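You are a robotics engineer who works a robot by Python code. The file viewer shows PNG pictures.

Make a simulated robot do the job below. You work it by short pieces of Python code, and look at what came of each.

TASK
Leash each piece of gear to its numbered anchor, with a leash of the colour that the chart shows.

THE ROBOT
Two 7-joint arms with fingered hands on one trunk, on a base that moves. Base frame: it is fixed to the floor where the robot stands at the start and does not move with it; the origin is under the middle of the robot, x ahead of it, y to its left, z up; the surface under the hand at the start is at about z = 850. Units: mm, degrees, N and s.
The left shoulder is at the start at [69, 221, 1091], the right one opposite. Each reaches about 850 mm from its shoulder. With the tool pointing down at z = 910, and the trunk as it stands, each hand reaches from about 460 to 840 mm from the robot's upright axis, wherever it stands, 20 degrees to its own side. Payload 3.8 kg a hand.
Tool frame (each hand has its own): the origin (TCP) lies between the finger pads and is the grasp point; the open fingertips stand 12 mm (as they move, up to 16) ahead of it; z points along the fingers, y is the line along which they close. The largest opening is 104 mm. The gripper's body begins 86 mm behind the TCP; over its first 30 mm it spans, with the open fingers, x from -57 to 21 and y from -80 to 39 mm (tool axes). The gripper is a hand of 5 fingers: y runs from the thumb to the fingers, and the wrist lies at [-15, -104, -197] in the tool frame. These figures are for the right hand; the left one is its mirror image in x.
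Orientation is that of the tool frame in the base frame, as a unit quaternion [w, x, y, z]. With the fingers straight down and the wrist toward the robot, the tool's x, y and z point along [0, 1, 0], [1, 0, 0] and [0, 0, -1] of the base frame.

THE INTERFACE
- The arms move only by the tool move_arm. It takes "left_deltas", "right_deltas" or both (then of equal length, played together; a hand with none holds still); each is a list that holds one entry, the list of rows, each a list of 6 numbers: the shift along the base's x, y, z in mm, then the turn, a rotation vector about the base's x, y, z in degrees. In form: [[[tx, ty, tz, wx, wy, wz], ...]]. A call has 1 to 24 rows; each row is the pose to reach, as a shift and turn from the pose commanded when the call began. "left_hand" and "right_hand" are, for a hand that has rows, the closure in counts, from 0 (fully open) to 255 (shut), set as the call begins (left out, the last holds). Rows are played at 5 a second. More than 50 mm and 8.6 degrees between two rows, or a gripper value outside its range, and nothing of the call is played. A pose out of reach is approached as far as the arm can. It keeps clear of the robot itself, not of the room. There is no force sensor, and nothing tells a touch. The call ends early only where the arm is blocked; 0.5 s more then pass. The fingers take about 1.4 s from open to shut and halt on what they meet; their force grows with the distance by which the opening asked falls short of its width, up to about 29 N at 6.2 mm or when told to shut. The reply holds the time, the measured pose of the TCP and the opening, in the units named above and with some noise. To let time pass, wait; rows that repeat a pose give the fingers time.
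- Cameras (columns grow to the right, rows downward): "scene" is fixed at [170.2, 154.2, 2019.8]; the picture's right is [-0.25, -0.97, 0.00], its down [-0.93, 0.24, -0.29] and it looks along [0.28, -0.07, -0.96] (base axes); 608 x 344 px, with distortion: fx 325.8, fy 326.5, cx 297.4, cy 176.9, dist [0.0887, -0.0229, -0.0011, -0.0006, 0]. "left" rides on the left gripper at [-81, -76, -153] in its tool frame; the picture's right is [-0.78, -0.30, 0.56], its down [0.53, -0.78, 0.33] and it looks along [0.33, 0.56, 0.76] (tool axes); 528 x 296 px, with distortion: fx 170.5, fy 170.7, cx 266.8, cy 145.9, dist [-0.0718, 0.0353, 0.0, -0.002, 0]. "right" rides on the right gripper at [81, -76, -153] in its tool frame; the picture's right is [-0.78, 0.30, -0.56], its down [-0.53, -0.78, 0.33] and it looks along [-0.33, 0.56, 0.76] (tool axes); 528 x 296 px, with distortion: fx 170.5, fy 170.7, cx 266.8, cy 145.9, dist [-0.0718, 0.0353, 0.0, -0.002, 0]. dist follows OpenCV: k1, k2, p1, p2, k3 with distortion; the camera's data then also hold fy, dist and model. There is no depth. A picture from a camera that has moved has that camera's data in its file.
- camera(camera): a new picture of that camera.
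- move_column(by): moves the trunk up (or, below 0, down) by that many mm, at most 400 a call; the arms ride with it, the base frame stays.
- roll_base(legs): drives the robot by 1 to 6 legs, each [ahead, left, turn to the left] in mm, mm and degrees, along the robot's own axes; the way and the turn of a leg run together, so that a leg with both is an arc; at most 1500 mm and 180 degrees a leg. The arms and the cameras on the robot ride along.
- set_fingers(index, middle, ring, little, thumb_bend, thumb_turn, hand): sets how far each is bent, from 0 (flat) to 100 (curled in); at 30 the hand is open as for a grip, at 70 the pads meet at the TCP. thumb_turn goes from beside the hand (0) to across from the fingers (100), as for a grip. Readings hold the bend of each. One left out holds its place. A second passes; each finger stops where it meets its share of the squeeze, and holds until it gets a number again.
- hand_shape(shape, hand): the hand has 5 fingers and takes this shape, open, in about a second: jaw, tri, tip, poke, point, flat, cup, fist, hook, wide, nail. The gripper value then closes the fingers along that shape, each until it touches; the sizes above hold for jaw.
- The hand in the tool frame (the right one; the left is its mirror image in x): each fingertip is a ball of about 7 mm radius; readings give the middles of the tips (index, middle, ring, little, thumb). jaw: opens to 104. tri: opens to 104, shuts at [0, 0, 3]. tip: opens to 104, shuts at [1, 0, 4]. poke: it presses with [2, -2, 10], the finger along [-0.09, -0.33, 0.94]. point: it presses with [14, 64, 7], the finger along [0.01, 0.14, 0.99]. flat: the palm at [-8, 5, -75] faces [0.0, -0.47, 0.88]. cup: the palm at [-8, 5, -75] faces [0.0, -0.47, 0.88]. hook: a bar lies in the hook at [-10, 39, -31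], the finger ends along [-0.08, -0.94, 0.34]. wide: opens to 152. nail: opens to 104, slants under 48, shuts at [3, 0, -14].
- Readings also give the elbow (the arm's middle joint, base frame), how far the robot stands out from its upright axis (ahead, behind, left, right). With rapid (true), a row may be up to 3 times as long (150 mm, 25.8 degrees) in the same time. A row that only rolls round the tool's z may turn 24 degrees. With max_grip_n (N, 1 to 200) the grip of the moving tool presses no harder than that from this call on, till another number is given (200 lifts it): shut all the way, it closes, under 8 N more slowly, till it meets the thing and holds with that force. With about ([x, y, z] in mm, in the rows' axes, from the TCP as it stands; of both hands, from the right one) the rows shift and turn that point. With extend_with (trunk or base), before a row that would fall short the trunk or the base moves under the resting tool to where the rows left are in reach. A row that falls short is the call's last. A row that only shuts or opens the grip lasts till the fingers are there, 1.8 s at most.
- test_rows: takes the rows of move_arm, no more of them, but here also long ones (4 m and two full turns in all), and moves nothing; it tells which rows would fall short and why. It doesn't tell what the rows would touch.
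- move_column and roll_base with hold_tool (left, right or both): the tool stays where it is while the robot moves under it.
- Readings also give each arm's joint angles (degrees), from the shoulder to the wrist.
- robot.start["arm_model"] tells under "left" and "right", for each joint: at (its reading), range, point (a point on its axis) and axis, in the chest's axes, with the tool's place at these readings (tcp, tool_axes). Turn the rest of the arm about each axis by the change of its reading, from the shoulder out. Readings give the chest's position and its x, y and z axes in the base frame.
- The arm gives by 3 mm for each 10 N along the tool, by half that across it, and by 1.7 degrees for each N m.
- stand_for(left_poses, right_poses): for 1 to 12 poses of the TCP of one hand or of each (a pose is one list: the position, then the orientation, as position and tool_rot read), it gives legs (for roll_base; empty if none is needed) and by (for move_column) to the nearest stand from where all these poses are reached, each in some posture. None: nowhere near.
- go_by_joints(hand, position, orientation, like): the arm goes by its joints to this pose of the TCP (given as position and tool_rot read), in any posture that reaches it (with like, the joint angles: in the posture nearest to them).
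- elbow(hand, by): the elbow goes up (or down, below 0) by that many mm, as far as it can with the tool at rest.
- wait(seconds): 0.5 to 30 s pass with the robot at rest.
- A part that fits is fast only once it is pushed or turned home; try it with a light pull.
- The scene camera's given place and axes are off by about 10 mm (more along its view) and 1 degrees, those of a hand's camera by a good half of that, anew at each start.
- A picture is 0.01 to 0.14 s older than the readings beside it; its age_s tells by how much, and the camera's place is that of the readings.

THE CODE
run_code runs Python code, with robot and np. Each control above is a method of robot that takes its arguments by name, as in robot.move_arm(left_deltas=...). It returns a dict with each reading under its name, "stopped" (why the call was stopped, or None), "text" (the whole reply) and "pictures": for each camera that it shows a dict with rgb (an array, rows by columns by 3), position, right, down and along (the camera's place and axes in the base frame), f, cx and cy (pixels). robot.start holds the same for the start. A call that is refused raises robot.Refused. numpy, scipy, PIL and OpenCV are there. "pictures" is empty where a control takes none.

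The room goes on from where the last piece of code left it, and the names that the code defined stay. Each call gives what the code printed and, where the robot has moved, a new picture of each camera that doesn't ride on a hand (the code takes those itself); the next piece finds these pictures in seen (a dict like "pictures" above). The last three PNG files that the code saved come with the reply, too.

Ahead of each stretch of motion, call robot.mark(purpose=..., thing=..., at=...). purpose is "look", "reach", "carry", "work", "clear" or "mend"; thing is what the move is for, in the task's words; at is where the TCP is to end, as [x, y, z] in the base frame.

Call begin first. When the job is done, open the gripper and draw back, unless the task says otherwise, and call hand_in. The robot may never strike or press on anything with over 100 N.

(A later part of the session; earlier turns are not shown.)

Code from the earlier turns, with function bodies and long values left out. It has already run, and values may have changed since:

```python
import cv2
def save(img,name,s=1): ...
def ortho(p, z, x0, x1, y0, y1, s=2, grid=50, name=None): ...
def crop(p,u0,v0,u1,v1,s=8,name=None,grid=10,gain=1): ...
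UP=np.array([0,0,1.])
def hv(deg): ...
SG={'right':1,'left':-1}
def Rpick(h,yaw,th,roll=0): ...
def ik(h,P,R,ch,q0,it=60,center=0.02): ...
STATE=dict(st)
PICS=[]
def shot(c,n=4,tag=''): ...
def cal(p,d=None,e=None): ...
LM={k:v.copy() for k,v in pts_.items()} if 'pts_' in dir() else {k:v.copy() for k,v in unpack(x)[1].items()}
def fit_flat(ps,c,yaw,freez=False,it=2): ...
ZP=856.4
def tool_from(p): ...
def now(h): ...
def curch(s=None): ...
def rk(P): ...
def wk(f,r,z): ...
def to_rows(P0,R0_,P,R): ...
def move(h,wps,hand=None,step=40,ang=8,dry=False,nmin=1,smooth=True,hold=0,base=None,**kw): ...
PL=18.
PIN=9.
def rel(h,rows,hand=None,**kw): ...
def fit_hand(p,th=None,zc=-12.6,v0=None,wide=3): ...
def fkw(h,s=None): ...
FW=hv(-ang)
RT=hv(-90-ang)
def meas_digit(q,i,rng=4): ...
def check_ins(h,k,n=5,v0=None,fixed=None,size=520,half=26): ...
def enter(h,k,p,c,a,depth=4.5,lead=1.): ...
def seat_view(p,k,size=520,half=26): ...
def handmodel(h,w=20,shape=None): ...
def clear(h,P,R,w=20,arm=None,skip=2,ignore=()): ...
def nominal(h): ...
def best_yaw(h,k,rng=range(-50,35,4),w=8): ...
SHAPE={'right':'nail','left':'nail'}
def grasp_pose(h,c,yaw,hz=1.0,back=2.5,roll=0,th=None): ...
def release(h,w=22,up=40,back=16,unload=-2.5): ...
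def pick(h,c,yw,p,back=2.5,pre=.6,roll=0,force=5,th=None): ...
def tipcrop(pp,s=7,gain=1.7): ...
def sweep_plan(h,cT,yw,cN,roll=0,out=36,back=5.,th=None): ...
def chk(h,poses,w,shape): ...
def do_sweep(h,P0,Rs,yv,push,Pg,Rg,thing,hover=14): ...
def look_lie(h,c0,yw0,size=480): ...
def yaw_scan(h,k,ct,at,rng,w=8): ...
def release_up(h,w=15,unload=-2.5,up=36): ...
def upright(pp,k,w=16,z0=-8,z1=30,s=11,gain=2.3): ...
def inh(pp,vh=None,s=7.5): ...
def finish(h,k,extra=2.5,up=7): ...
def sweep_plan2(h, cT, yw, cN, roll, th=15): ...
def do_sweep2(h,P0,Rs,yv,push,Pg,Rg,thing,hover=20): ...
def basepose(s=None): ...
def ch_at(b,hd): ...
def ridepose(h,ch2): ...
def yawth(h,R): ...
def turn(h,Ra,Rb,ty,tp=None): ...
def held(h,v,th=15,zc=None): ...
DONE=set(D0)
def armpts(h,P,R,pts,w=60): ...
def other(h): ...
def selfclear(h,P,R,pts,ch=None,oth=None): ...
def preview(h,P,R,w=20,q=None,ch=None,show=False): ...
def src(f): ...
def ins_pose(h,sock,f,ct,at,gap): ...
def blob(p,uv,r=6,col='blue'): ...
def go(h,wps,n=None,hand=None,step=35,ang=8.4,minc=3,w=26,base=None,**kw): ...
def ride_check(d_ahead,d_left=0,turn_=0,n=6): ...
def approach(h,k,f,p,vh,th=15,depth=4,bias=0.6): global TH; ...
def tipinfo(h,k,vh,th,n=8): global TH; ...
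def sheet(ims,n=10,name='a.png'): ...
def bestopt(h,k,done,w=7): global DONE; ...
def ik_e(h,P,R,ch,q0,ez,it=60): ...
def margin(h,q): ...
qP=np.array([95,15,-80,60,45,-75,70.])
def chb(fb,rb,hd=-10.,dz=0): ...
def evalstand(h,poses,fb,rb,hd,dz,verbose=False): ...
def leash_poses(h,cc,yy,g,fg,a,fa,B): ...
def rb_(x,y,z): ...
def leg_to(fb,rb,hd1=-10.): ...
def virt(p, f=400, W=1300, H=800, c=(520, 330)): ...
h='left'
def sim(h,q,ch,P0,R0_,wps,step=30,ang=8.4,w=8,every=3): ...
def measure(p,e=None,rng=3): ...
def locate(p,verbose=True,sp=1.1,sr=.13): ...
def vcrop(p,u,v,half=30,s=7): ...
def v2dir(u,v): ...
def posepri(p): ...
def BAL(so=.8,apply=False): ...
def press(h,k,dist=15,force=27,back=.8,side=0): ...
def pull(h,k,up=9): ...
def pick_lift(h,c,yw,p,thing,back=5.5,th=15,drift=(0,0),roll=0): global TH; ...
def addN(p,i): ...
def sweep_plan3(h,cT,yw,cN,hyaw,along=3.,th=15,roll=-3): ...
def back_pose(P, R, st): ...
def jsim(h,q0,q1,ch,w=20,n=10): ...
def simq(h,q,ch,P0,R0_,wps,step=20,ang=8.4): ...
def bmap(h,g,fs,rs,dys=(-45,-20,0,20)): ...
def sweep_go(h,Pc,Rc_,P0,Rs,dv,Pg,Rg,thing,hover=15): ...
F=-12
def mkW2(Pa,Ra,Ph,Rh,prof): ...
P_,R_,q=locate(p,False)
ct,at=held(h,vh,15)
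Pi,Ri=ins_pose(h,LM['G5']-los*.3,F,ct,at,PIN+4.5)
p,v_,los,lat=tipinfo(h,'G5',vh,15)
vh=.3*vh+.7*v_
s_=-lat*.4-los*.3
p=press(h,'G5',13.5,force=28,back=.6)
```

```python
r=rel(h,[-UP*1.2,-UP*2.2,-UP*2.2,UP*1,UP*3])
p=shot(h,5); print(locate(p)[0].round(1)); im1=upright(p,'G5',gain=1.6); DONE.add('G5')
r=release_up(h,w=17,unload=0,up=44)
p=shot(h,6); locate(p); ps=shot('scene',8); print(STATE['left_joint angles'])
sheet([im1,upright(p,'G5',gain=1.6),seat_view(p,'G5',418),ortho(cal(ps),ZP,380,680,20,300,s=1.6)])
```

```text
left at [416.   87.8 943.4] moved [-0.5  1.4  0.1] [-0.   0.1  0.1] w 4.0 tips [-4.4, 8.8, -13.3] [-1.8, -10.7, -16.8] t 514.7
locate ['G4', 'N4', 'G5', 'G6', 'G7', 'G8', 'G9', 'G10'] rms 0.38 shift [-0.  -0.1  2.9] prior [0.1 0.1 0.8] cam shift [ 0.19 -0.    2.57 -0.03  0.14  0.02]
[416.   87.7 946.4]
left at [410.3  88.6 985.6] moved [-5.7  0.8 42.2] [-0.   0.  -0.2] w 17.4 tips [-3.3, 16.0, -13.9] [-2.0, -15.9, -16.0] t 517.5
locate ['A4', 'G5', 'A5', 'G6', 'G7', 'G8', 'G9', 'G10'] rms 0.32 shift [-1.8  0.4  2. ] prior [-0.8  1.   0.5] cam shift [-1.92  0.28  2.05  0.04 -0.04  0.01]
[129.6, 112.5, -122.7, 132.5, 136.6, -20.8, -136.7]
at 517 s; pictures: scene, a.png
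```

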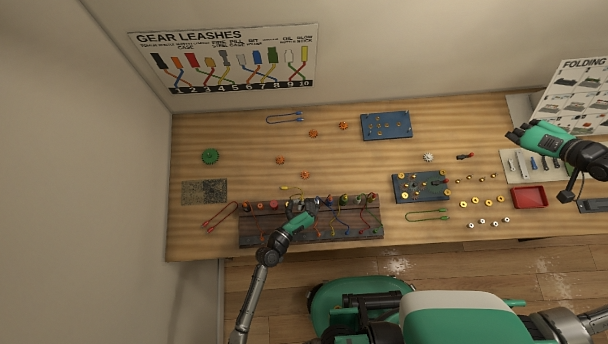

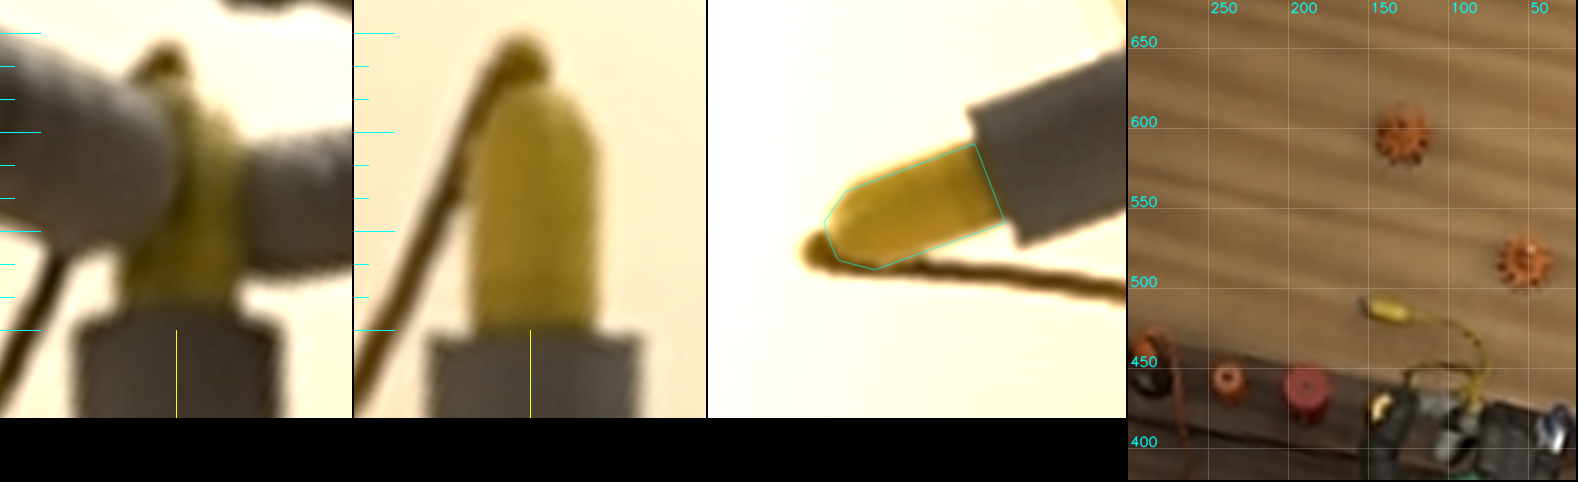

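```python
ps=shot('scene',10); cB,yB=fit_flat([cal(ps)],np.array([486,137,ZP]),77)[:2]; print(cB,yB,np.round(rk(cB)))
for th in (15,8):
    for roll in (0,-5,-10,-15):
        print('right',th,roll,[clear('right',*grasp_pose('right',cB,yB+dy,hz=.9,back=5.5,th=th,roll=roll),24,ignore=('table',))[0] for dy in (-15,0,15)])
print('left closed pinch pushing at the pin end')
pt=cB+hv(yB)*8-hv(yB-90)*14
for th in (25,15,0,-10):
  for roll in (0,-15):
    print(th,roll,[(y,clear(h,*grasp_pose(h,pt,y,hz=1.5,back=0,th=th,roll=roll),4,ignore=('table',))[0][:2]) for y in (-130,-100,-70,-40,-10,20)])
p=shot(h,6); save(p['rgb'],'b.png',2)
```

```text
[483.906 134.253 856.63 ] 78.96003555328163 [ 71. 135.]
right 15 0 [(-21.1, 'plugG5', 45), (-28.4, 'plugG5', 54), (-13.1, 'plugG5', 54)]
right 15 -5 [(-21.7, 'plugG5', 45), (-17.7, 'plugG5', 54), (-3.3, 'plugG5', 54)]
right 15 -10 [(-13.1, 'plugG5', 45), (-6.8, 'plugG5', 54), (2.2, 'shelf', 17)]
right 15 -15 [(-5.2, 'plugG5', 54), (-5.2, 'ob3', 39), (2.8, 'ob3', 37)]
right 8 0 [(-13.6, 'plugG5', 45), (-18.0, 'plugG5', 54), (-15.5, 'plugG5', 54)]
right 8 -5 [(-11.8, 'plugG5', 45), (-9.6, 'plugG5', 54), (-4.1, 'plugG5', 54)]
right 8 -10 [(-5.0, 'plugG5', 45), (-3.6, 'ob3', 39), (1.8, 'shelf', 17)]
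right 8 -15 [(-1.1, 'ob3', 39), (-3.9, 'ob3', 39), (4.1, 'shelf', 15)]
left closed pinch pushing at the pin end
25 0 [(-130, (-5.0, 'plugG1')), (-100, (-23.6, 'G3')), (-70, (-15.0, 'G3')), (-40, (-21.2, 'G3')), (-10, (-33.5, 'plugG5')), (20, (-26.3, 'shelf'))]
25 -15 [(-130, (1.4, 'shelf')), (-100, (-6.1, 'G3')), (-70, (-9.4, 'G3')), (-40, (-17.4, 'G3')), (-10, (-25.9, 'shelf')), (20, (-29.7, 'shelf'))]
15 0 [(-130, (-5.7, 'G3')), (-100, (-17.3, 'G3')), (-70, (-11.8, 'G3')), (-40, (-22.0, 'G3')), (-10, (-28.8, 'plugG5')), (20, (-19.6, 'shelf'))]
15 -15 [(-130, (1.1, 'shelf')), (-100, (-4.7, 'shelf')), (-70, (-2.9, 'shelf')), (-40, (-16.8, 'G3')), (-10, (-25.8, 'G3')), (20, (-25.8, 'shelf'))]
0 0 [(-130, (-15.2, 'G3')), (-100, (-10.3, 'shelf')), (-70, (-5.6, 'shelf')), (-40, (-12.1, 'plugG5')), (-10, (-11.2, 'G3')), (20, (-15.6, 'shelf'))]
0 -15 [(-130, (-0.6, 'shelf')), (-100, (-4.4, 'shelf')), (-70, (-0.6, 'shelf')), (-40, (-4.8, 'shelf')), (-10, (-15.6, 'shelf')), (20, (-18.5, 'shelf'))]
-10 0 [(-130, (-13.3, 'G3')), (-100, (-10.3, 'shelf')), (-70, (-5.1, 'plugG5')), (-40, (-4.7, 'plugG5')), (-10, (-4.6, 'G3')), (20, (-10.7, 'shelf'))]
-10 -15 [(-130, (-2.1, 'shelf')), (-100, (-4.5, 'shelf')), (-70, (0.7, 'shelf')), (-40, (3.9, 'shelf')), (-10, (-8.3, 'shelf')), (20, (-16.4, 'shelf'))]
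at 517 s; pictures: b.png
```

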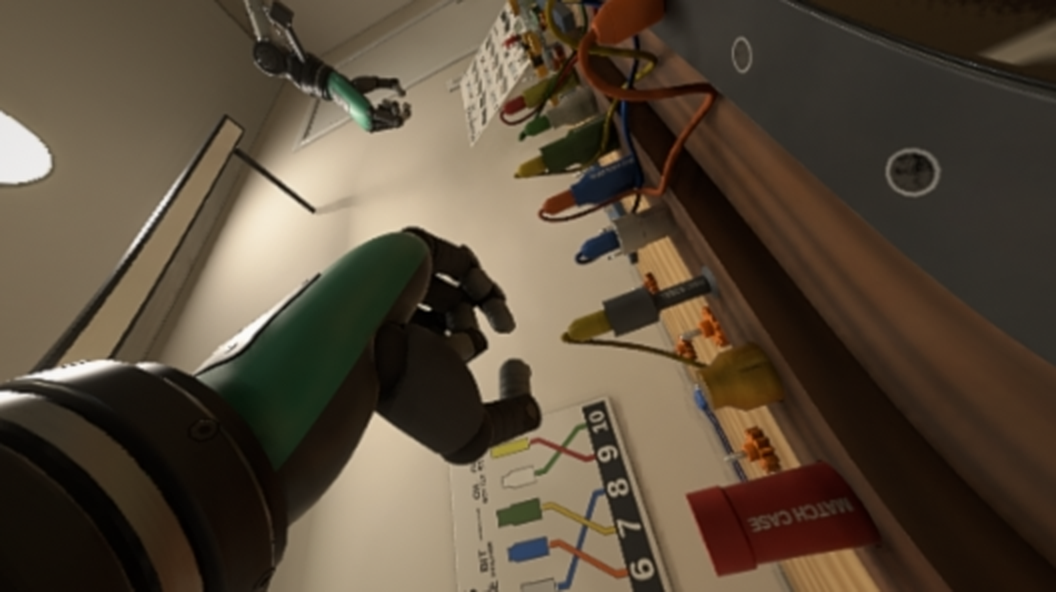

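```python
def best_pick(h,c,yw,ths=(15,8,2),rolls=(0,-4)):
    o=[]
    for th in ths:
        for ro in rolls:
            x=clear(h,*grasp_pose(h,c,yw,hz=.9,back=5.5,th=th,roll=ro),24,ignore=('table',))[0]; o.append((x[0],x[1],th,ro))
    return max(o)
for f in (75,85,95,105,115):
    for r_ in (90,110,130,150,170):
        print(f,r_,[(y,)+best_pick(h,wk(f,r_,ZP),y)[:3] for y in (-40,-20,0,20,40)])
```

```text
75 90 [(-40, 3.6, 'G3', 2), (-20, -4.6, 'shelf', 2), (0, -7.8, 'shelf', 2), (20, -8.5, 'G3', 2), (40, -7.8, 'shelf', 2)]
75 110 [(-40, 3.4, 'G3', 2), (-20, -4.6, 'shelf', 2), (0, -7.9, 'G3', 2), (20, -7.8, 'shelf', 2), (40, -7.8, 'shelf', 2)]
75 130 [(-40, 2.4, 'plugG5', 2), (-20, -4.7, 'shelf', 2), (0, -7.8, 'shelf', 2), (20, -7.8, 'shelf', 2), (40, -7.8, 'shelf', 2)]
75 150 [(-40, -8.1, 'plugG5', 2), (-20, -6.5, 'plugG5', 2), (0, -7.8, 'shelf', 2), (20, -9.4, 'G4', 2), (40, -7.8, 'shelf', 2)]
75 170 [(-40, -15.1, 'plugG5', 2), (-20, -4.7, 'shelf', 2), (0, -7.8, 'shelf', 2), (20, -7.8, 'shelf', 2), (40, -9.3, 'ob3', 2)]
85 90 [(-40, 8.1, 'G3', 2), (-20, 5.1, 'shelf', 2), (0, -3.5, 'shelf', 2), (20, -7.8, 'shelf', 2), (40, -6.2, 'shelf', 2)]
85 110 [(-40, 8.4, 'G3', 2), (-20, 5.1, 'shelf', 2), (0, -3.5, 'shelf', 2), (20, -7.8, 'shelf', 2), (40, -6.2, 'shelf', 2)]
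85 130 [(-40, 8.8, 'plugG5', 2), (-20, 5.1, 'shelf', 2), (0, -3.5, 'shelf', 2), (20, -7.8, 'shelf', 2), (40, -6.2, 'shelf', 2)]
85 150 [(-40, -0.1, 'plugG5', 2), (-20, 2.0, 'plugG5', 2), (0, -3.5, 'shelf', 2), (20, -7.8, 'shelf', 2), (40, -6.2, 'shelf', 2)]
85 170 [(-40, -6.4, 'plugG5', 2), (-20, 5.1, 'shelf', 2), (0, -3.5, 'shelf', 2), (20, -11.0, 'ob3', 8), (40, -14.7, 'ob3', 2)]
95 90 [(-40, 14.9, 'G3', 2), (-20, 15.0, 'shelf', 2), (0, 6.5, 'shelf', 2), (20, 1.3, 'shelf', 2), (40, 3.6, 'shelf', 2)]
95 110 [(-40, 15.1, 'G3', 2), (-20, 15.0, 'shelf', 2), (0, 6.5, 'shelf', 2), (20, 1.3, 'shelf', 2), (40, 3.6, 'shelf', 2)]
95 130 [(-40, 15.8, 'plugG5', 2), (-20, 15.0, 'shelf', 2), (0, 6.5, 'shelf', 2), (20, 1.3, 'shelf', 2), (40, 3.6, 'shelf', 2)]
95 150 [(-40, 8.6, 'plugG5', 2), (-20, 11.3, 'plugG5', 2), (0, 1.8, 'ob3', 8), (20, -2.2, 'ob3', 2), (40, 2.8, 'ob3', 2)]
95 170 [(-40, 1.9, 'plugG5', 2), (-20, 6.4, 'ob3', 2), (0, -7.3, 'ob3', 15), (20, -16.0, 'ob3', 8), (40, -13.7, 'ob3', 2)]
105 90 [(-40, 22.5, 'G3', 2), (-20, 25.0, 'G3', 2), (0, 16.4, 'shelf', 2), (20, 11.2, 'shelf', 2), (40, 13.6, 'shelf', 2)]
105 110 [(-40, 23.2, 'G3', 2), (-20, 25.0, 'shelf', 2), (0, 16.4, 'shelf', 2), (20, 11.2, 'shelf', 2), (40, 13.6, 'shelf', 2)]
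105 130 [(-40, 23.5, 'plugG5', 2), (-20, 20.3, 'ob3', 2), (0, 13.2, 'ob3', 8), (20, 11.2, 'shelf', 2), (40, 13.6, 'shelf', 2)]
105 150 [(-40, 17.3, 'plugG5', 2), (-20, 6.0, 'ob3', 8), (0, -3.7, 'ob3', 15), (20, -2.4, 'ob3', 2), (40, 7.8, 'ob3', 2)]
105 170 [(-40, 9.8, 'ob3', 2), (-20, -3.1, 'ob3', 15), (0, -16.0, 'ob3', 8), (20, -16.0, 'ob3', 2), (40, -7.0, 'ob3', 2)]
115 90 [(-40, 28.7, 'G3', 2), (-20, 33.8, 'G3', 2), (0, 26.4, 'shelf', 2), (20, 20.4, 'shelf', 2), (40, 10.0, 'ob2', 15)]
115 110 [(-40, 31.9, 'G3', 2), (-20, 34.9, 'G3', 2), (0, 26.4, 'shelf', 2), (20, 21.2, 'shelf', 2), (40, 14.2, 'ob2', 15)]
115 130 [(-40, 27.7, 'ob3', 2), (-20, 17.0, 'ob3', 8), (0, 12.0, 'ob3', 2), (20, 17.3, 'ob3', 2), (40, 23.6, 'shelf', 2)]
115 150 [(-40, 12.6, 'ob3', 8), (-20, -0.0, 'ob3', 15), (0, -5.8, 'ob3', 2), (20, 1.0, 'ob3', 2), (40, 13.3, 'ob3', 2)]
115 170 [(-40, 1.1, 'ob3', 15), (-20, -12.9, 'ob3', 15), (0, -16.3, 'ob3', 8), (20, -12.2, 'ob3', 2), (40, 0.2, 'ob3', 2)]
at 517 s; pictures: none, as the robot has not moved
```

```python
IT=np.array([-.3*SG[h],49.7,3.7])
def fing_pose(h,g,yaw,th,roll,z=ZP+3.0):
    R=Rpick(h,yaw,th,roll); return np.r_[g[:2],z]-R@IT,R
def clr_open(h,P,R,ignore=(),arm=None):
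    old=SHAPE[h]; SHAPE[h]='jaw'
    try: return clear(h,P,R,86,arm=arm,ignore=ignore)
    finally: SHAPE[h]=old
g0=wk(55,133,0); g1=wk(100,130,0); g2=wk(122,122,0)
res=[]; ch=curch()
for yaw in range(-130,21,10):
    for th in (-25,-15,-5,5,15):
        for ro in (-10,-20,-30,-40):
            cs=[clr_open(h,*fing_pose(h,g,yaw,th,ro))[0] for g in (g0,g1,g2)]
            res.append((min(cs),yaw,th,ro))
res.sort(reverse=True)
for x in res[:25]:
    qq,e,pts=ik_e(h,*fing_pose(h,g1,*x[1:]),ch,qP,1070); print(x,qq.round(),round(e,1),round(margin(h,qq)))
```

```text
((7.0, 'table', 2), 10, -15, -10) [  98.   26.  -83.   44.   69. -115.  118.] 13.3 0
((7.0, 'table', 2), 0, -15, -10) [  98.   30.  -84.   54.   68. -115.  113.] 7.4 0
((6.7, 'ob3', 14), -10, -15, -10) [  97.   34.  -83.   63.   65. -115.  108.] 2.6 0
((6.2, 'table', 2), 10, -25, -10) [  92.    7.  -27.   16.    5. -115.   92.] 36.9 0
((6.2, 'table', 2), 0, -25, -10) [  98.   18.  -82.   31.   62. -115.   97.] 23.8 0
((6.2, 'table', 2), -10, -25, -10) [  99.   25.  -88.   47.   67. -115.   96.] 14.9 0
((5.4, 'table', 2), 20, -15, -20) [  96.   30.  -74.   44.   72. -115.  124.] 6.6 0
((5.4, 'table', 2), 10, -15, -20) [  96.   32.  -76.   50.   72. -115.  118.] 3.4 0
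((5.4, 'table', 2), 0, -15, -20) [  95.   35.  -76.   57.   70. -115.  111.] 0.4 0
((5.4, 'table', 2), -10, -15, -20) [  95.   37.  -77.   63.   69. -114.  104.] 0.0 1
((5.4, 'table', 2), -20, -15, -20) [  95.   40.  -77.   68.   68. -112.   97.] 0.0 3
((5.4, 'table', 2), -30, -15, -20) [  95.   43.  -78.   74.   67. -110.   89.] 0.0 5
((5.4, 'G4', 39), 10, -5, -10) [  96.   34.  -81.   61.   66. -115.  131.] 1.0 0
((4.7, 'ob3', 14), -20, -15, -10) [  96.   38.  -82.   72.   62. -114.  102.] 0.0 1
((4.6, 'table', 2), 20, -25, -20) [  93.   10.   -8.   16.   -1. -115.   97.] 35.1 0
((4.6, 'table', 2), 10, -25, -20) [  94.   15.  -46.   20.   35. -115.   94.] 34.1 0
((4.6, 'table', 2), 0, -25, -20) [  97.   24.  -77.   36.   67. -115.   96.] 19.3 0
((4.6, 'table', 2), -10, -25, -20) [  98.   28.  -81.   46.   69. -115.   91.] 11.8 0
((4.6, 'table', 2), -20, -25, -20) [  97.   32.  -81.   55.   68. -115.   86.] 6.3 0
((4.6, 'table', 2), -30, -25, -20) [  96.   35.  -80.   62.   65. -115.   80.] 1.6 0
((4.4, 'table', 2), -90, 15, -30) [ 90.  64. -73.  82.  91. -84.  35.] 0.0 31
((4.4, 'table', 2), -90, 5, -30) [ 91.  60. -73.  83.  84. -89.  34.] 0.0 26
((4.4, 'table', 2), -100, 15, -30) [ 91.  62. -73.  78.  93. -85.  23.] 0.0 30
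((4.4, 'table', 2), -100, 5, -30) [ 91.  60. -73.  81.  85. -89.  22.] 0.0 26
((4.4, 'ob3', 14), -20, -25, -10) [  99.   30.  -88.   58.   65. -115.   92.] 8.6 0
at 517 s; pictures: none, as the robot has not moved
```

```python
res=[]
S_=handmodel(h,86,'jaw')
for yaw in range(-130,11,10):
    for th in (-15,-5,5,15,25):
        for ro in (-10,-20,-30,-40):
            Ps=[fing_pose(h,g,yaw,th,ro) for g in (g0,g1,g2)]
            cs=min(clr_open(h,*x,ignore=('table',))[0] for x in Ps)
            Pw=S_[4:,:3]@Ps[0][1].T+Ps[0][0]; tb=(Pw[:,2]-S_[4:,3]).min()-851.1
            if cs[0]>3 and tb>8: res.append((cs,yaw,th,ro,round(tb)))
res.sort(reverse=True)
for x in res[:40]:
    qq,e,pts=ik_e(h,*fing_pose(h,g1,*x[1:4]),ch,qP,1070)
    if margin(h,qq)>5 and e<1: print(x,qq.round(),round(margin(h,qq)))
for yw_ in (30,15,0,-15):
  for th in (15,8):
    qq,e,pts=ik_e(h,*grasp_pose(h,wk(112,128,ZP),yw_,hz=.9,back=5.5,th=th),ch,qP,1070); print(yw_,th,qq.round(),round(e,1),clear(h,*grasp_pose(h,wk(112,128,ZP),yw_,hz=.9,back=5.5,th=th),24,ignore=('table',))[0])
```

```text
((3.3, 'G4', 38), -30, -5, -20, 8) [  94.   50.  -77.   84.   68. -104.   98.] 11
30 15 [  97.   36.  -93.   67.   64. -114.  163.] 0.0 (14.6, 'shelf', 40)
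30 8 [  97.   34.  -92.   61.   67. -115.  156.] 0.6 (16.7, 'shelf', 39)
15 15 [  97.   42.  -93.   79.   58. -110.  153.] 0.0 (12.6, 'ob3', 17)
15 8 [  97.   40.  -92.   72.   61. -112.  147.] 0.0 (13.7, 'ob3', 17)
0 15 [  96.   49.  -93.   88.   52. -104.  143.] 0.0 (11.6, 'ob3', 17)
0 8 [  96.   46.  -91.   82.   56. -106.  137.] 0.0 (11.8, 'ob3', 17)
-15 15 [ 95.  55. -92.  96.  48. -96. 132.] 0.0 (9.0, 'G5', 45)
-15 8 [  96.   51.  -91.   90.   52. -100.  126.] 0.0 (15.9, 'ob3', 17)
at 517 s; pictures: none, as the robot has not moved
```

```python
_hm0=handmodel
def handmodel(h,w=20,shape=None):
    shape=shape or SHAPE[h]
    if shape!='point': return _hm0(h,w,shape)
    S=[]
    def cap(a,b,ra,rb,n=4):
        for t in np.linspace(0,1,n): S.append(np.r_[np.array(a)*(1-t)+np.array(b)*t,ra*(1-t)+rb*t])
    cap((14,64,0),(13.7,61,-20),7,8);cap((13.7,61,-20),(12,50,-45),8,9);cap((12,50,-45),(10,25,-78),9,12)
    cap((0,0,-22),(5,-25,-25),10,10);cap((5,-25,-25),(10,-38,-55),10,14);cap((10,-38,-55),(0,-52,-95),14,22)
    for xx,zz in((-10.5,-21),(-27,-22),(-46,-32)):
        cap((xx,32,zz),(xx,5,zz-1),9.5,9.5,3);cap((xx,32,zz),(xx,28,-75),9.5,10,3)
    B=_hm0(h,w,'nail')[42:].copy(); S=np.array(S); S[:,0]*=SG[h]
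    return np.vstack([S,B])
ITP=np.array([14*SG[h],64,0.])
def point_pose(h,g,yaw,th,roll,z=ZP+3.2,it=None):
    R=Rpick(h,yaw,th,roll); return np.r_[g[:2],z]-R@(ITP if it is None else it),R
def clr_pt(h,P,R,ignore=(),arm=None):
    old=SHAPE[h]; SHAPE[h]='point'
    try: return clear(h,P,R,86,arm=arm,ignore=ignore)
    finally: SHAPE[h]=old
res=[]; S_=handmodel(h,86,'point')
for yaw in range(-110,11,10):
    for th in (-15,-5,5,15):
        for ro in (-15,-25,-35,-45):
            Ps=[point_pose(h,g,yaw,th,ro) for g in (g0,g1,g2)]
            cs=min(clr_pt(h,*x,ignore=('table',))[0] for x in Ps)
            Pw=S_[4:,:3]@Ps[0][1].T+Ps[0][0]; tb=(Pw[:,2]-S_[4:,3]).min()-851.1
            if cs[0]>5: res.append((cs,yaw,th,ro,round(tb)))
res.sort(reverse=True)
for x in res[:60]:
    qq,e,pts=ik_e(h,*point_pose(h,g2,*x[1:4]),ch,qP,1070)
    if margin(h,qq)>5 and e<1: print(x,qq.round(),round(margin(h,qq)))
```

```text
((14.3, 'G3', 32), -100, -15, -45, 17) [  94.   39.  -69.   56.   66. -109.    2.] 6
((9.9, 'G3', 14), -110, -15, -45, 17) [  94.   40.  -70.   59.   65. -108.   -7.] 7
((9.6, 'G3', 32), -100, -5, -45, 17) [  94.   40.  -67.   52.   71. -109.    5.] 6
((6.1, 'G3', 14), -110, -5, -45, 17) [  94.   40.  -67.   52.   69. -108.   -5.] 7
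((5.1, 'G3', 32), -100, 5, -45, 17) [  93.   42.  -66.   49.   78. -107.    9.] 8
at 517 s; pictures: none, as the robot has not moved
```

```python
res=[]; S_=handmodel(h,86,'jaw')
for yaw in range(-210,-119,10):
    for th in (-15,-5,5,15,25):
        for ro in (-5,-15,-25):
            Ps=[fing_pose(h,g,yaw,th,ro) for g in (g0,g1,g2)]
            cs=min(clr_open(h,*x,ignore=('table',))[0] for x in Ps)
            Pw=S_[4:,:3]@Ps[0][1].T+Ps[0][0]; tb=(Pw[:,2]-S_[4:,3]).min()-851.1
            if cs[0]>6 and tb>8: res.append((cs,yaw,th,ro,round(tb)))
res.sort(reverse=True); print(len(res))
for x in res[:70]:
    best=None
    for q0x in (np.array([64,45,-26,59,56,-63,-40.]),np.array(STATE['left_joint angles'])):
        qq,e,pts=ik(h,*fing_pose(h,g2,*x[1:4]),ch,q0x,it=60)
        if best is None or e<best[1]-.5: best=(qq,e,pts)
    qq,e,pts=best
    if e<25: print(x,qq.round(),round(margin(h,qq)),round(e,1),int(pts[3][2]))
```

```text
21
((16.9, 'ob2', 39), -190, -5, -5, 11) [ 88.  45. -58.  40.  99. -96. -98.] 19 0.0 1052
((15.9, 'ob2', 39), -190, -5, -15, 10) [ 91.  48. -66.  50.  96. -93. -91.] 22 0.0 1061
((15.0, 'shelf', 7), -200, -5, -15, 10) [  93.   43.  -68.   41.   96.  -97. -104.] 18 0.0 1069
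((14.5, 'ob2', 39), -200, -5, -5, 11) [  96.   30.  -55.   11.   87. -103. -119.] 9 0.8 1083
((14.2, 'shelf', 6), -210, -5, -5, 11) [ 100.   26.  -73.    3.  100. -106. -131.] 1 17.5 1092
((13.3, 'shelf', 14), -180, -5, -15, 10) [ 87.  52. -63.  58.  95. -89. -78.] 26 0.0 1054
((12.2, 'shelf', 7), -210, -5, -15, 10) [  96.   35.  -68.   28.   93. -101. -118.] 14 0.0 1077
((11.9, 'shelf', 7), -190, -15, -15, 9) [ 81.  56. -56.  65.  94. -86. -91.] 29 0.0 1042
((9.7, 'ob2', 39), -180, 5, -15, 10) [ 94.  42. -68.  39.  96. -97. -81.] 18 0.0 1069
((9.6, 'shelf', 6), -210, -15, -5, 11) [  91.   37.  -56.   25.   96. -101. -127.] 14 0.1 1063
((8.9, 'shelf', 7), -200, -15, -15, 9) [  86.   52.  -60.   57.   96.  -89. -104.] 26 0.0 1050
((8.6, 'ob2', 37), -210, 5, -15, 10) [ 100.   29.  -78.   19.   96. -105. -116.] 10 17.4 1090
((8.1, 'G2', 18), -180, -15, -15, 9) [ 77.  58. -52.  72.  90. -82. -79.] 33 0.0 1036
((7.7, 'ob2', 39), -190, 5, -5, 11) [  95.   34.  -64.   19.   97. -104. -101.] 11 11.7 1075
((7.6, 'G3', 11), -200, -15, -5, 11) [  84.   48.  -54.   45.  100.  -94. -111.] 21 0.0 1043
((7.5, 'G3', 11), -190, -15, -5, 11) [ 77.  53. -48.  57.  99. -88. -97.] 27 0.0 1029
((6.8, 'G2', 14), -170, 15, -15, 10) [  97.   30.  -59.   14.   85. -103.  -78.] 12 0.3 1083
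((6.5, 'shelf', 14), -180, 15, -5, 11) [  98.   27.  -43.    5.   72. -108.  -94.] 3 23.3 1094
((6.5, 'shelf', 7), -210, -15, -15, 9) [  90.   47.  -64.   48.   98.  -94. -116.] 21 0.0 1058
at 517 s; pictures: none, as the robot has not moved
```

```python
print(PL,PIN)
Pb,Rb=now(h); aB=hv(yB); nB=hv(yB-90)
gs=cB+aB*1.0-nB*18
Ps_,Rs=fing_pose(h,gs,-188,-5,-12); print(np.round(rk(gs)),Ps_,clr_open(h,Ps_,Rs,ignore=('table',)))
W3=[(Pb+UP*22+FW*14,turn(h,Rb,Rs,.1,.2)),(wk(50,140,1022),turn(h,Rb,Rs,.5,.62)),(Ps_+UP*125+FW*22,turn(h,Rb,Rs,.9,.93)),(Ps_+UP*70+FW*12,Rs),(Ps_+UP*30+FW*3,Rs)]
SHAPE[h]='jaw'
_=sim(h,np.array(STATE['left_joint angles']),curch(),Pb,Rb,W3+[(Ps_,Rs)],w=86,every=1)
SHAPE[h]='nail'
```

```text
18.0 9.0
[ 53. 134.] [472.475 186.155 873.543] [(17.3, 'shelf', 6), (21.8, 'board', 3), (22.4, 'G4', 9)]
0 [418.  88. 997.] [ 117.  106. -106.  131.  126.  -23. -115.] 0.0 el [-471.  -30.] 1069 [(46.5, 'plugG5', 26), (51.2, 'plugG7', 3)] 322
1 [ 426.   91. 1007.] [112. 101. -95. 128. 119. -30. -98.] 0.0 el [-449.  -34.] 1084 [(58.0, 'plugG5', 26), (62.7, 'plugG7', 3)] 322
2 [ 436.  101. 1012.] [110.  97. -89. 122. 116. -40. -89.] 0.0 el [-426.  -35.] 1092 [(64.1, 'plugG5', 2), (71.2, 'plugG6', 2)] 322
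3 [ 446.  113. 1016.] [110.  91. -85. 115. 115. -51. -83.] 0.0 el [-400.  -34.] 1097 [(63.0, 'plugG5', 2), (78.5, 'plugG6', 2)] 322
4 [ 456.  126. 1019.] [109.  86. -81. 108. 115. -61. -79.] 0.0 el [-372.  -31.] 1103 [(64.7, 'plugG5', 2), (83.8, 'G5', 2)] 322
5 [ 466.  140. 1018.] [109.  80. -79.  99. 114. -71. -77.] 0.0 el [-342.  -24.] 1107 [(66.7, 'plugG5', 2), (84.0, 'G5', 2)] 322
6 [ 477.  156. 1011.] [108.  73. -78.  89. 114. -80. -77.] 0.0 el [-312.  -14.] 1110 [(69.0, 'plugG5', 3), (83.0, 'G5', 2)] 322
7 [ 487.  172. 1001.] [108.  67. -78.  78. 112. -88. -78.] 0.0 el [-283.   -1.] 1113 [(73.1, 'plugG5', 3), (80.5, 'plugG1', 14)] 322
8 [490. 181. 983.] [107.  64. -79.  73. 111. -92. -79.] 0.0 el [-267.    8.] 1111 [(69.8, 'plugG1', 15), (70.5, 'plugG5', 5)] 322
9 [487. 184. 957.] [104.  64. -80.  72. 111. -92. -79.] 0.0 el [-266.    9.] 1103 [(55.4, 'plugG1', 15), (59.4, 'plugG5', 7)] 322
10 [481. 185. 929.] [101.  65. -80.  74. 111. -90. -79.] 0.0 el [-270.    6.] 1095 [(44.2, 'G1', 15), (45.6, 'plugG1', 15)] 322
11 [476. 186. 902.] [ 97.  66. -80.  76. 110. -86. -80.] 0.0 el [-278.    2.] 1086 [(27.9, 'shelf', 2), (32.7, 'G4', 5)] 322
12 [472. 186. 874.] [ 94.  67. -79.  78. 110. -83. -81.] 0.0 el [-282.   -0.] 1077 [(7.2, 'table', 2), (17.3, 'shelf', 6)] 322
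at 517 s; pictures: none, as the robot has not moved
```

```python
robot.mark(purpose='mend',thing='free plug of the yellow leash, too near the rack to grip',at=Ps_.round(0).tolist())
SHAPE[h]='jaw'
try: r=go(h,W3,step=30,hand=48,w=86)
finally: SHAPE[h]='nail'
p,c,yw,im=look_lie(h,cB,yB); print(STATE['left_fingertips'],np.round(rk(c),1))
sheet([im,cv2.resize(p['rgb'],None,fx=2,fy=2,interpolation=cv2.INTER_CUBIC)],2)
```

```text
preview 12 (28.3, 'shelf', 2) 11 0.0 [ 98.  66. -80.  76. 110. -87. -80.]
left at [475.7 188.7 902.6] err [ 0.3  3.1 -1. ] [-0.2  0.2  0.1] w 82.8 q [108, 67, -94, 76, 116, -83, -82] elbow [165.6, 330.1, 1105.7] t 520.2
lie [486.1 139.5 856.6] 76.7 was [483.9 134.3 856.6] 79.0
[[-0.3, 49.1, 3.8], [8.6, -4.2, -46.5], [25.2, -7.0, -54.4], [36.2, -7.4, -62.4], [-0.2, -49.5, 2.3]] [ 72.6 129.7]
at 520 s; pictures: scene, a.png
```

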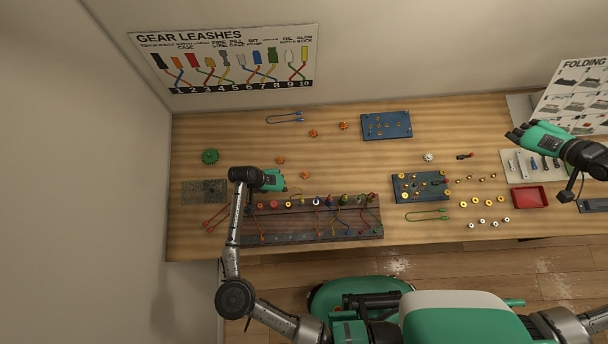

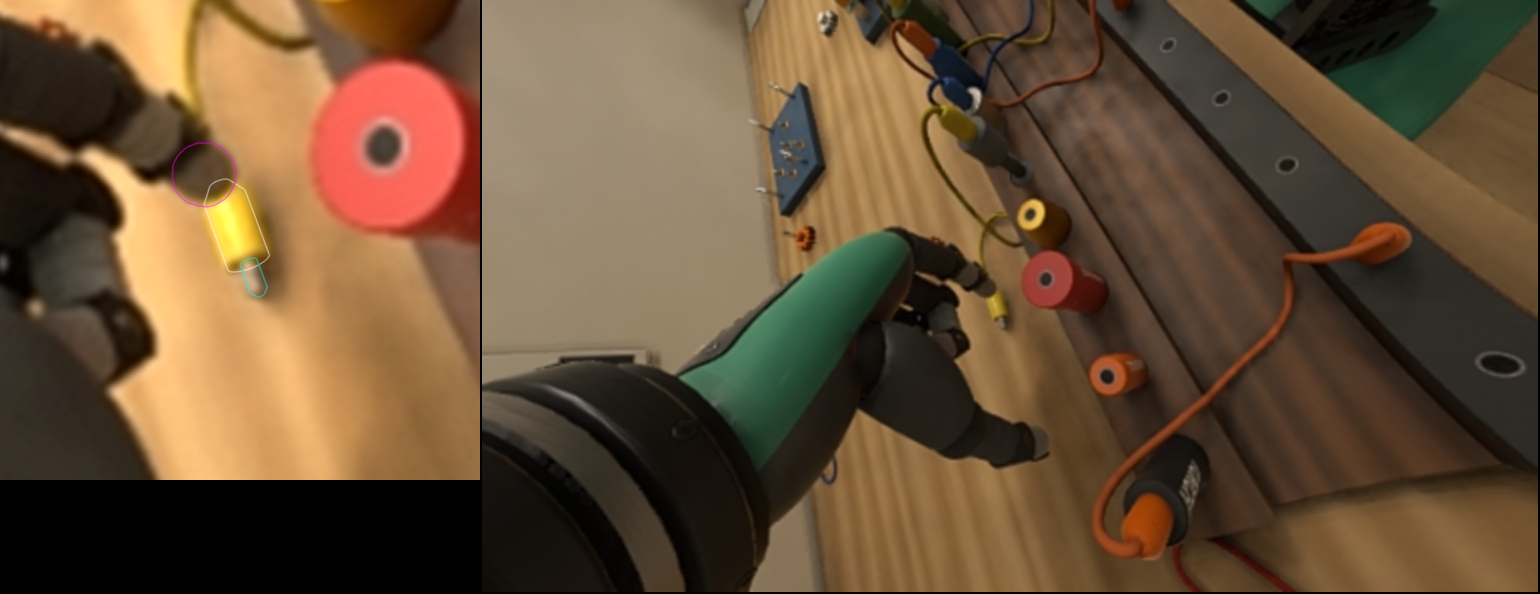

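```python
Pc,Rc_=tool_from(p); Pc=Pc.copy(); Pc[2]=np.mean([Pc[2],STATE[h+'_position'][2],fkw(h)[0][2]+.3])
aB=hv(yw); nB=hv(yw-90); IT=np.array(STATE['left_fingertips'][0])
gs=c+aB*.5-nB*17; P0,Rs=fing_pose(h,gs,-188,-5,-12,z=ZP+4); dv=nB*21
print(P0-Pc,clr_open(h,P0,Rs,ignore=('table',)))
Ps=[P0+UP*15,P0+UP*5,P0+UP*.5+dv*.03,P0+dv*.22,P0+dv*.48,P0+dv*.74,P0+dv]
r=rel(h,to_rows(Pc,Rc_,np.array(Ps),np.array([Rs]*len(Ps))))
p,c1,yw1,im=look_lie(h,c+nB*16,yw); P_,R_=tool_from(p); ft=P_+R_@IT; print(np.round(rk(c1),1),'finger rel',np.round([(ft-c1)@hv(yw1),(ft-c1)@hv(yw1-90),ft[2]-ZP],1))
sheet([im,cv2.resize(p['rgb'],None,fx=2,fy=2,interpolation=cv2.INTER_CUBIC)],2)
```

```text
[  0.5     1.981 -28.673] [(20.3, 'shelf', 6), (24.8, 'board', 3), (24.9, 'G3', 11)]
left at [495.3 184.9 874.3] moved [ 19.6  -3.9 -28.2] [ 0.3 -0.6 -0. ] w 82.8 tips [-0.3, 49.1, 3.8] [-0.2, -49.5, 2.3] t 522.0
lie [500.3 136.  856.6] 85.3 was [501.7 135.9 856.6] 76.7
[ 87.2 130.6] finger rel [  1.2 -11.5   3.6]
at 522 s; pictures: scene, a.png
```

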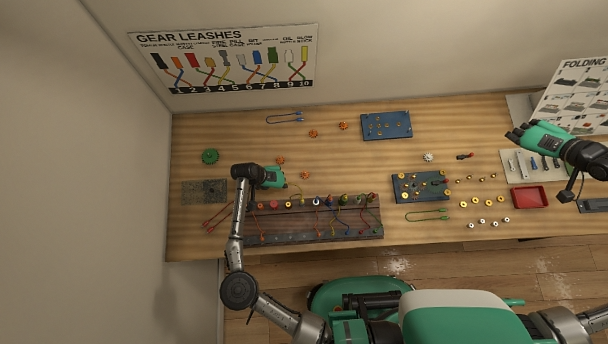

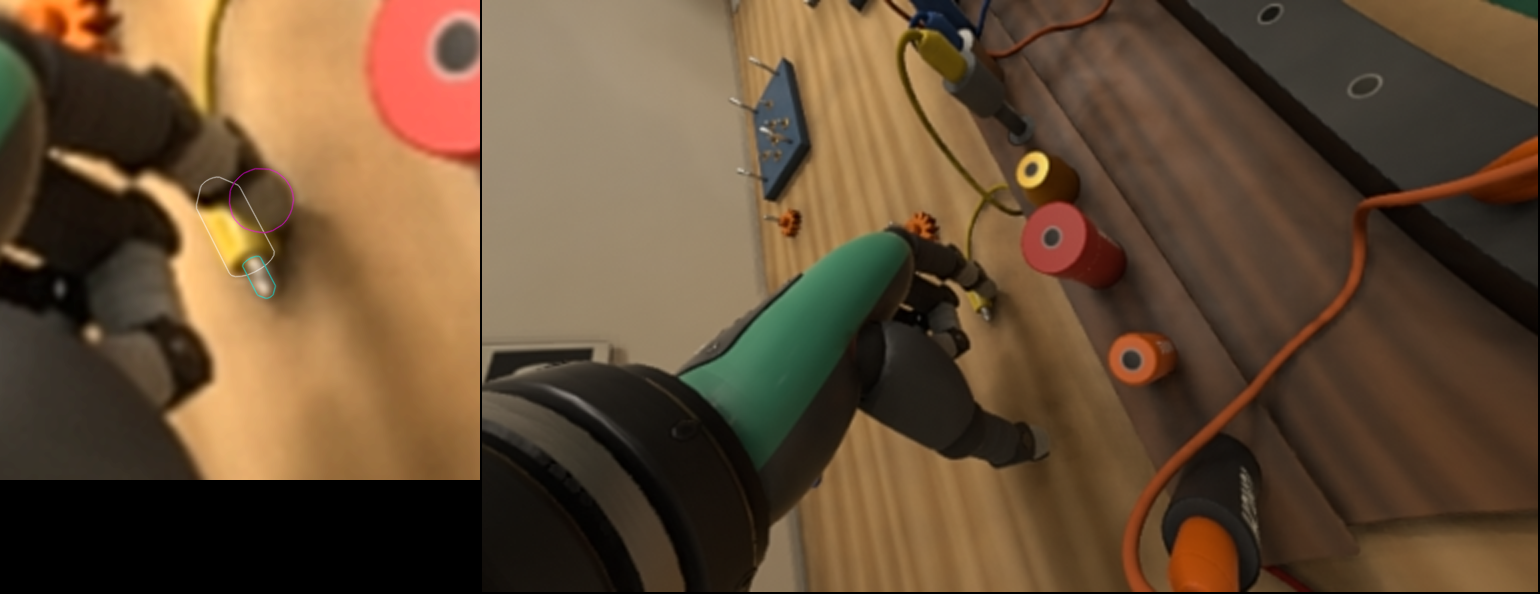

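```python
r=rel(h,[FW*a-RT*b for a,b in ((4,2.5),(8,5),(13,7),(18,9),(23,10),(27,10.5))])
p,c2,yw2,im=look_lie(h,c1+FW*24-RT*4,70); P_,R_=tool_from(p); ft=P_+R_@IT; print(np.round(rk(c2),1),'finger rel',np.round([(ft-c2)@hv(yw2),(ft-c2)@hv(yw2-90),ft[2]-ZP],1),np.round(rk(ft),1))
sheet([im,cv2.resize(p['rgb'],None,fx=2,fy=2,interpolation=cv2.INTER_CUBIC)],2)
```

```text
left at [524.8 189.1 874.2] moved [29.5  4.2 -0.1] [-0.  -0.  -0.1] w 82.8 tips [-0.3, 49.1, 3.8] [-0.2, -49.5, 2.3] t 523.6
lie [521.9 138.6 856.6] 72.5 was [524.6 135.6 856.6] 70
[108.  124.1] finger rel [ 2.5 -4.5  3.5] [103.8 121.1]
at 524 s; pictures: scene, a.png
```

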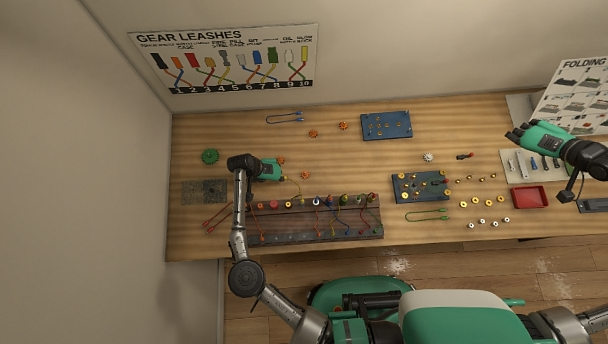

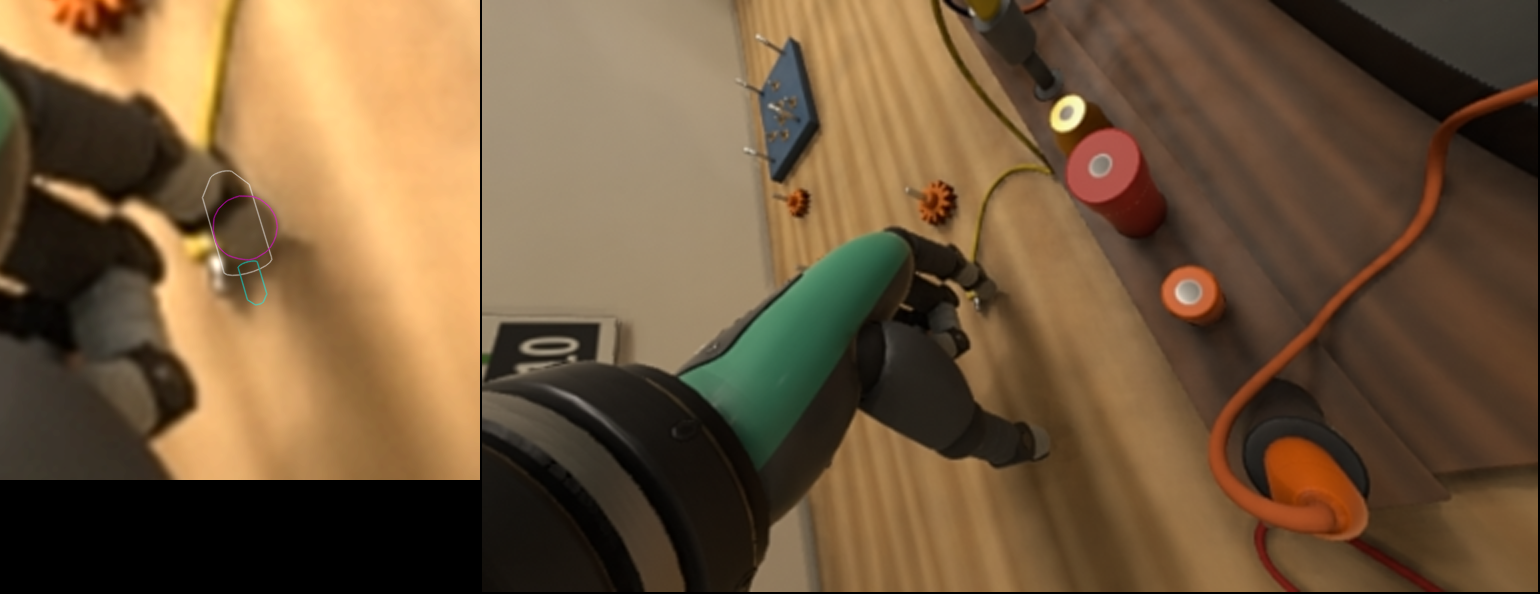

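```python
p=shot(h,10); q=cal(p)
im=crop(q,235,120,265,165,20,gain=1.5,grid=5); 
ps=shot('scene',10)
# table-plane view from the hand camera
sheet([im,ortho(q,ZP,470,570,70,180,s=8,grid=10)])
```

```text
at 524 s; pictures: a.png
```

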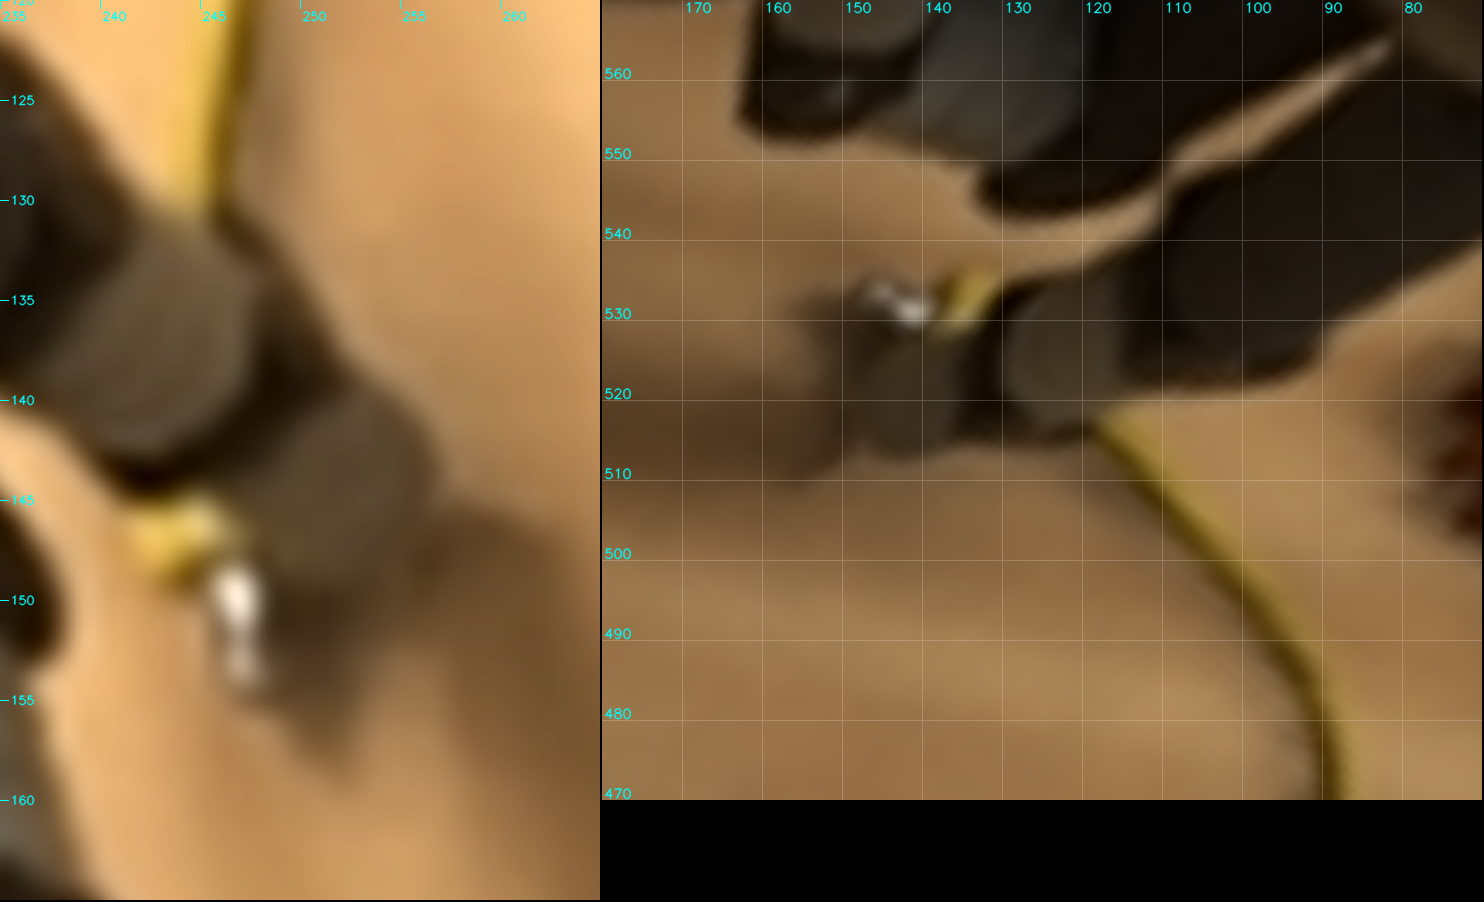

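```python
d=np.cumsum([hv(a)*l for l,a in ((5,25),(6,5),(6,-15),(5,-30),(4,-40))],0); print(d[-1])
P_,R_=now(h); print(clr_open(h,P_+d[-1],R_,ignore=('table',)))
ch=curch()
for yw_ in (30,40,50):
  for th in (15,22):
    Pg,Rg=grasp_pose(h,np.array([536,126,ZP]),yw_,hz=.9,back=5.5,th=th); qq,e,pts=ik_e(h,Pg,Rg,ch,np.array([97,36,-93,67,64,-114,163.]),1070); print(yw_,th,qq.round(),round(e,1),clear(h,Pg,Rg,24,ignore=('table',))[0])
r=rel(h,list(d))
p=shot(h,10); q=cal(p); P_,R_=tool_from(p); print((P_+R_@IT).round(1))
sheet([cv2.resize(p['rgb'],None,fx=1.6,fy=1.6,interpolation=cv2.INTER_CUBIC),ortho(q,ZP,470,570,70,180,s=8,grid=10)])
```

```text
[23.699 -3.988  0.   ]
[(14.1, 'ob2', 39), (49.1, 'ob3', 6), (56.4, 'plugG1', 62)]
30 15 [  98.   33.  -94.   63.   64. -113.  161.] 0.0 (19.0, 'ob3', 18)
30 22 [  98.   35.  -96.   69.   61. -112.  168.] 0.0 (15.5, 'ob3', 18)
40 15 [  98.   28.  -95.   53.   69. -115.  166.] 0.7 (23.5, 'ob2', 15)
40 22 [  98.   30.  -96.   59.   65. -115.  172.] 2.9 (22.1, 'ob3', 18)
50 15 [  99.   22.  -98.   41.   74. -115.  170.] 4.2 (16.4, 'ob2', 15)
50 22 [  98.   24.  -97.   47.   69. -115.  172.] 18.2 (16.7, 'ob2', 15)
left at [547.2 185.5 873.5] moved [22.4 -3.6 -0.7] [ 0.1  0.1 -0. ] w 82.8 tips [-0.3, 49.1, 3.8] [-0.2, -49.5, 2.3] t 525.0
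[540.7 138.8 859.4]
at 525 s; pictures: scene, a.png
```

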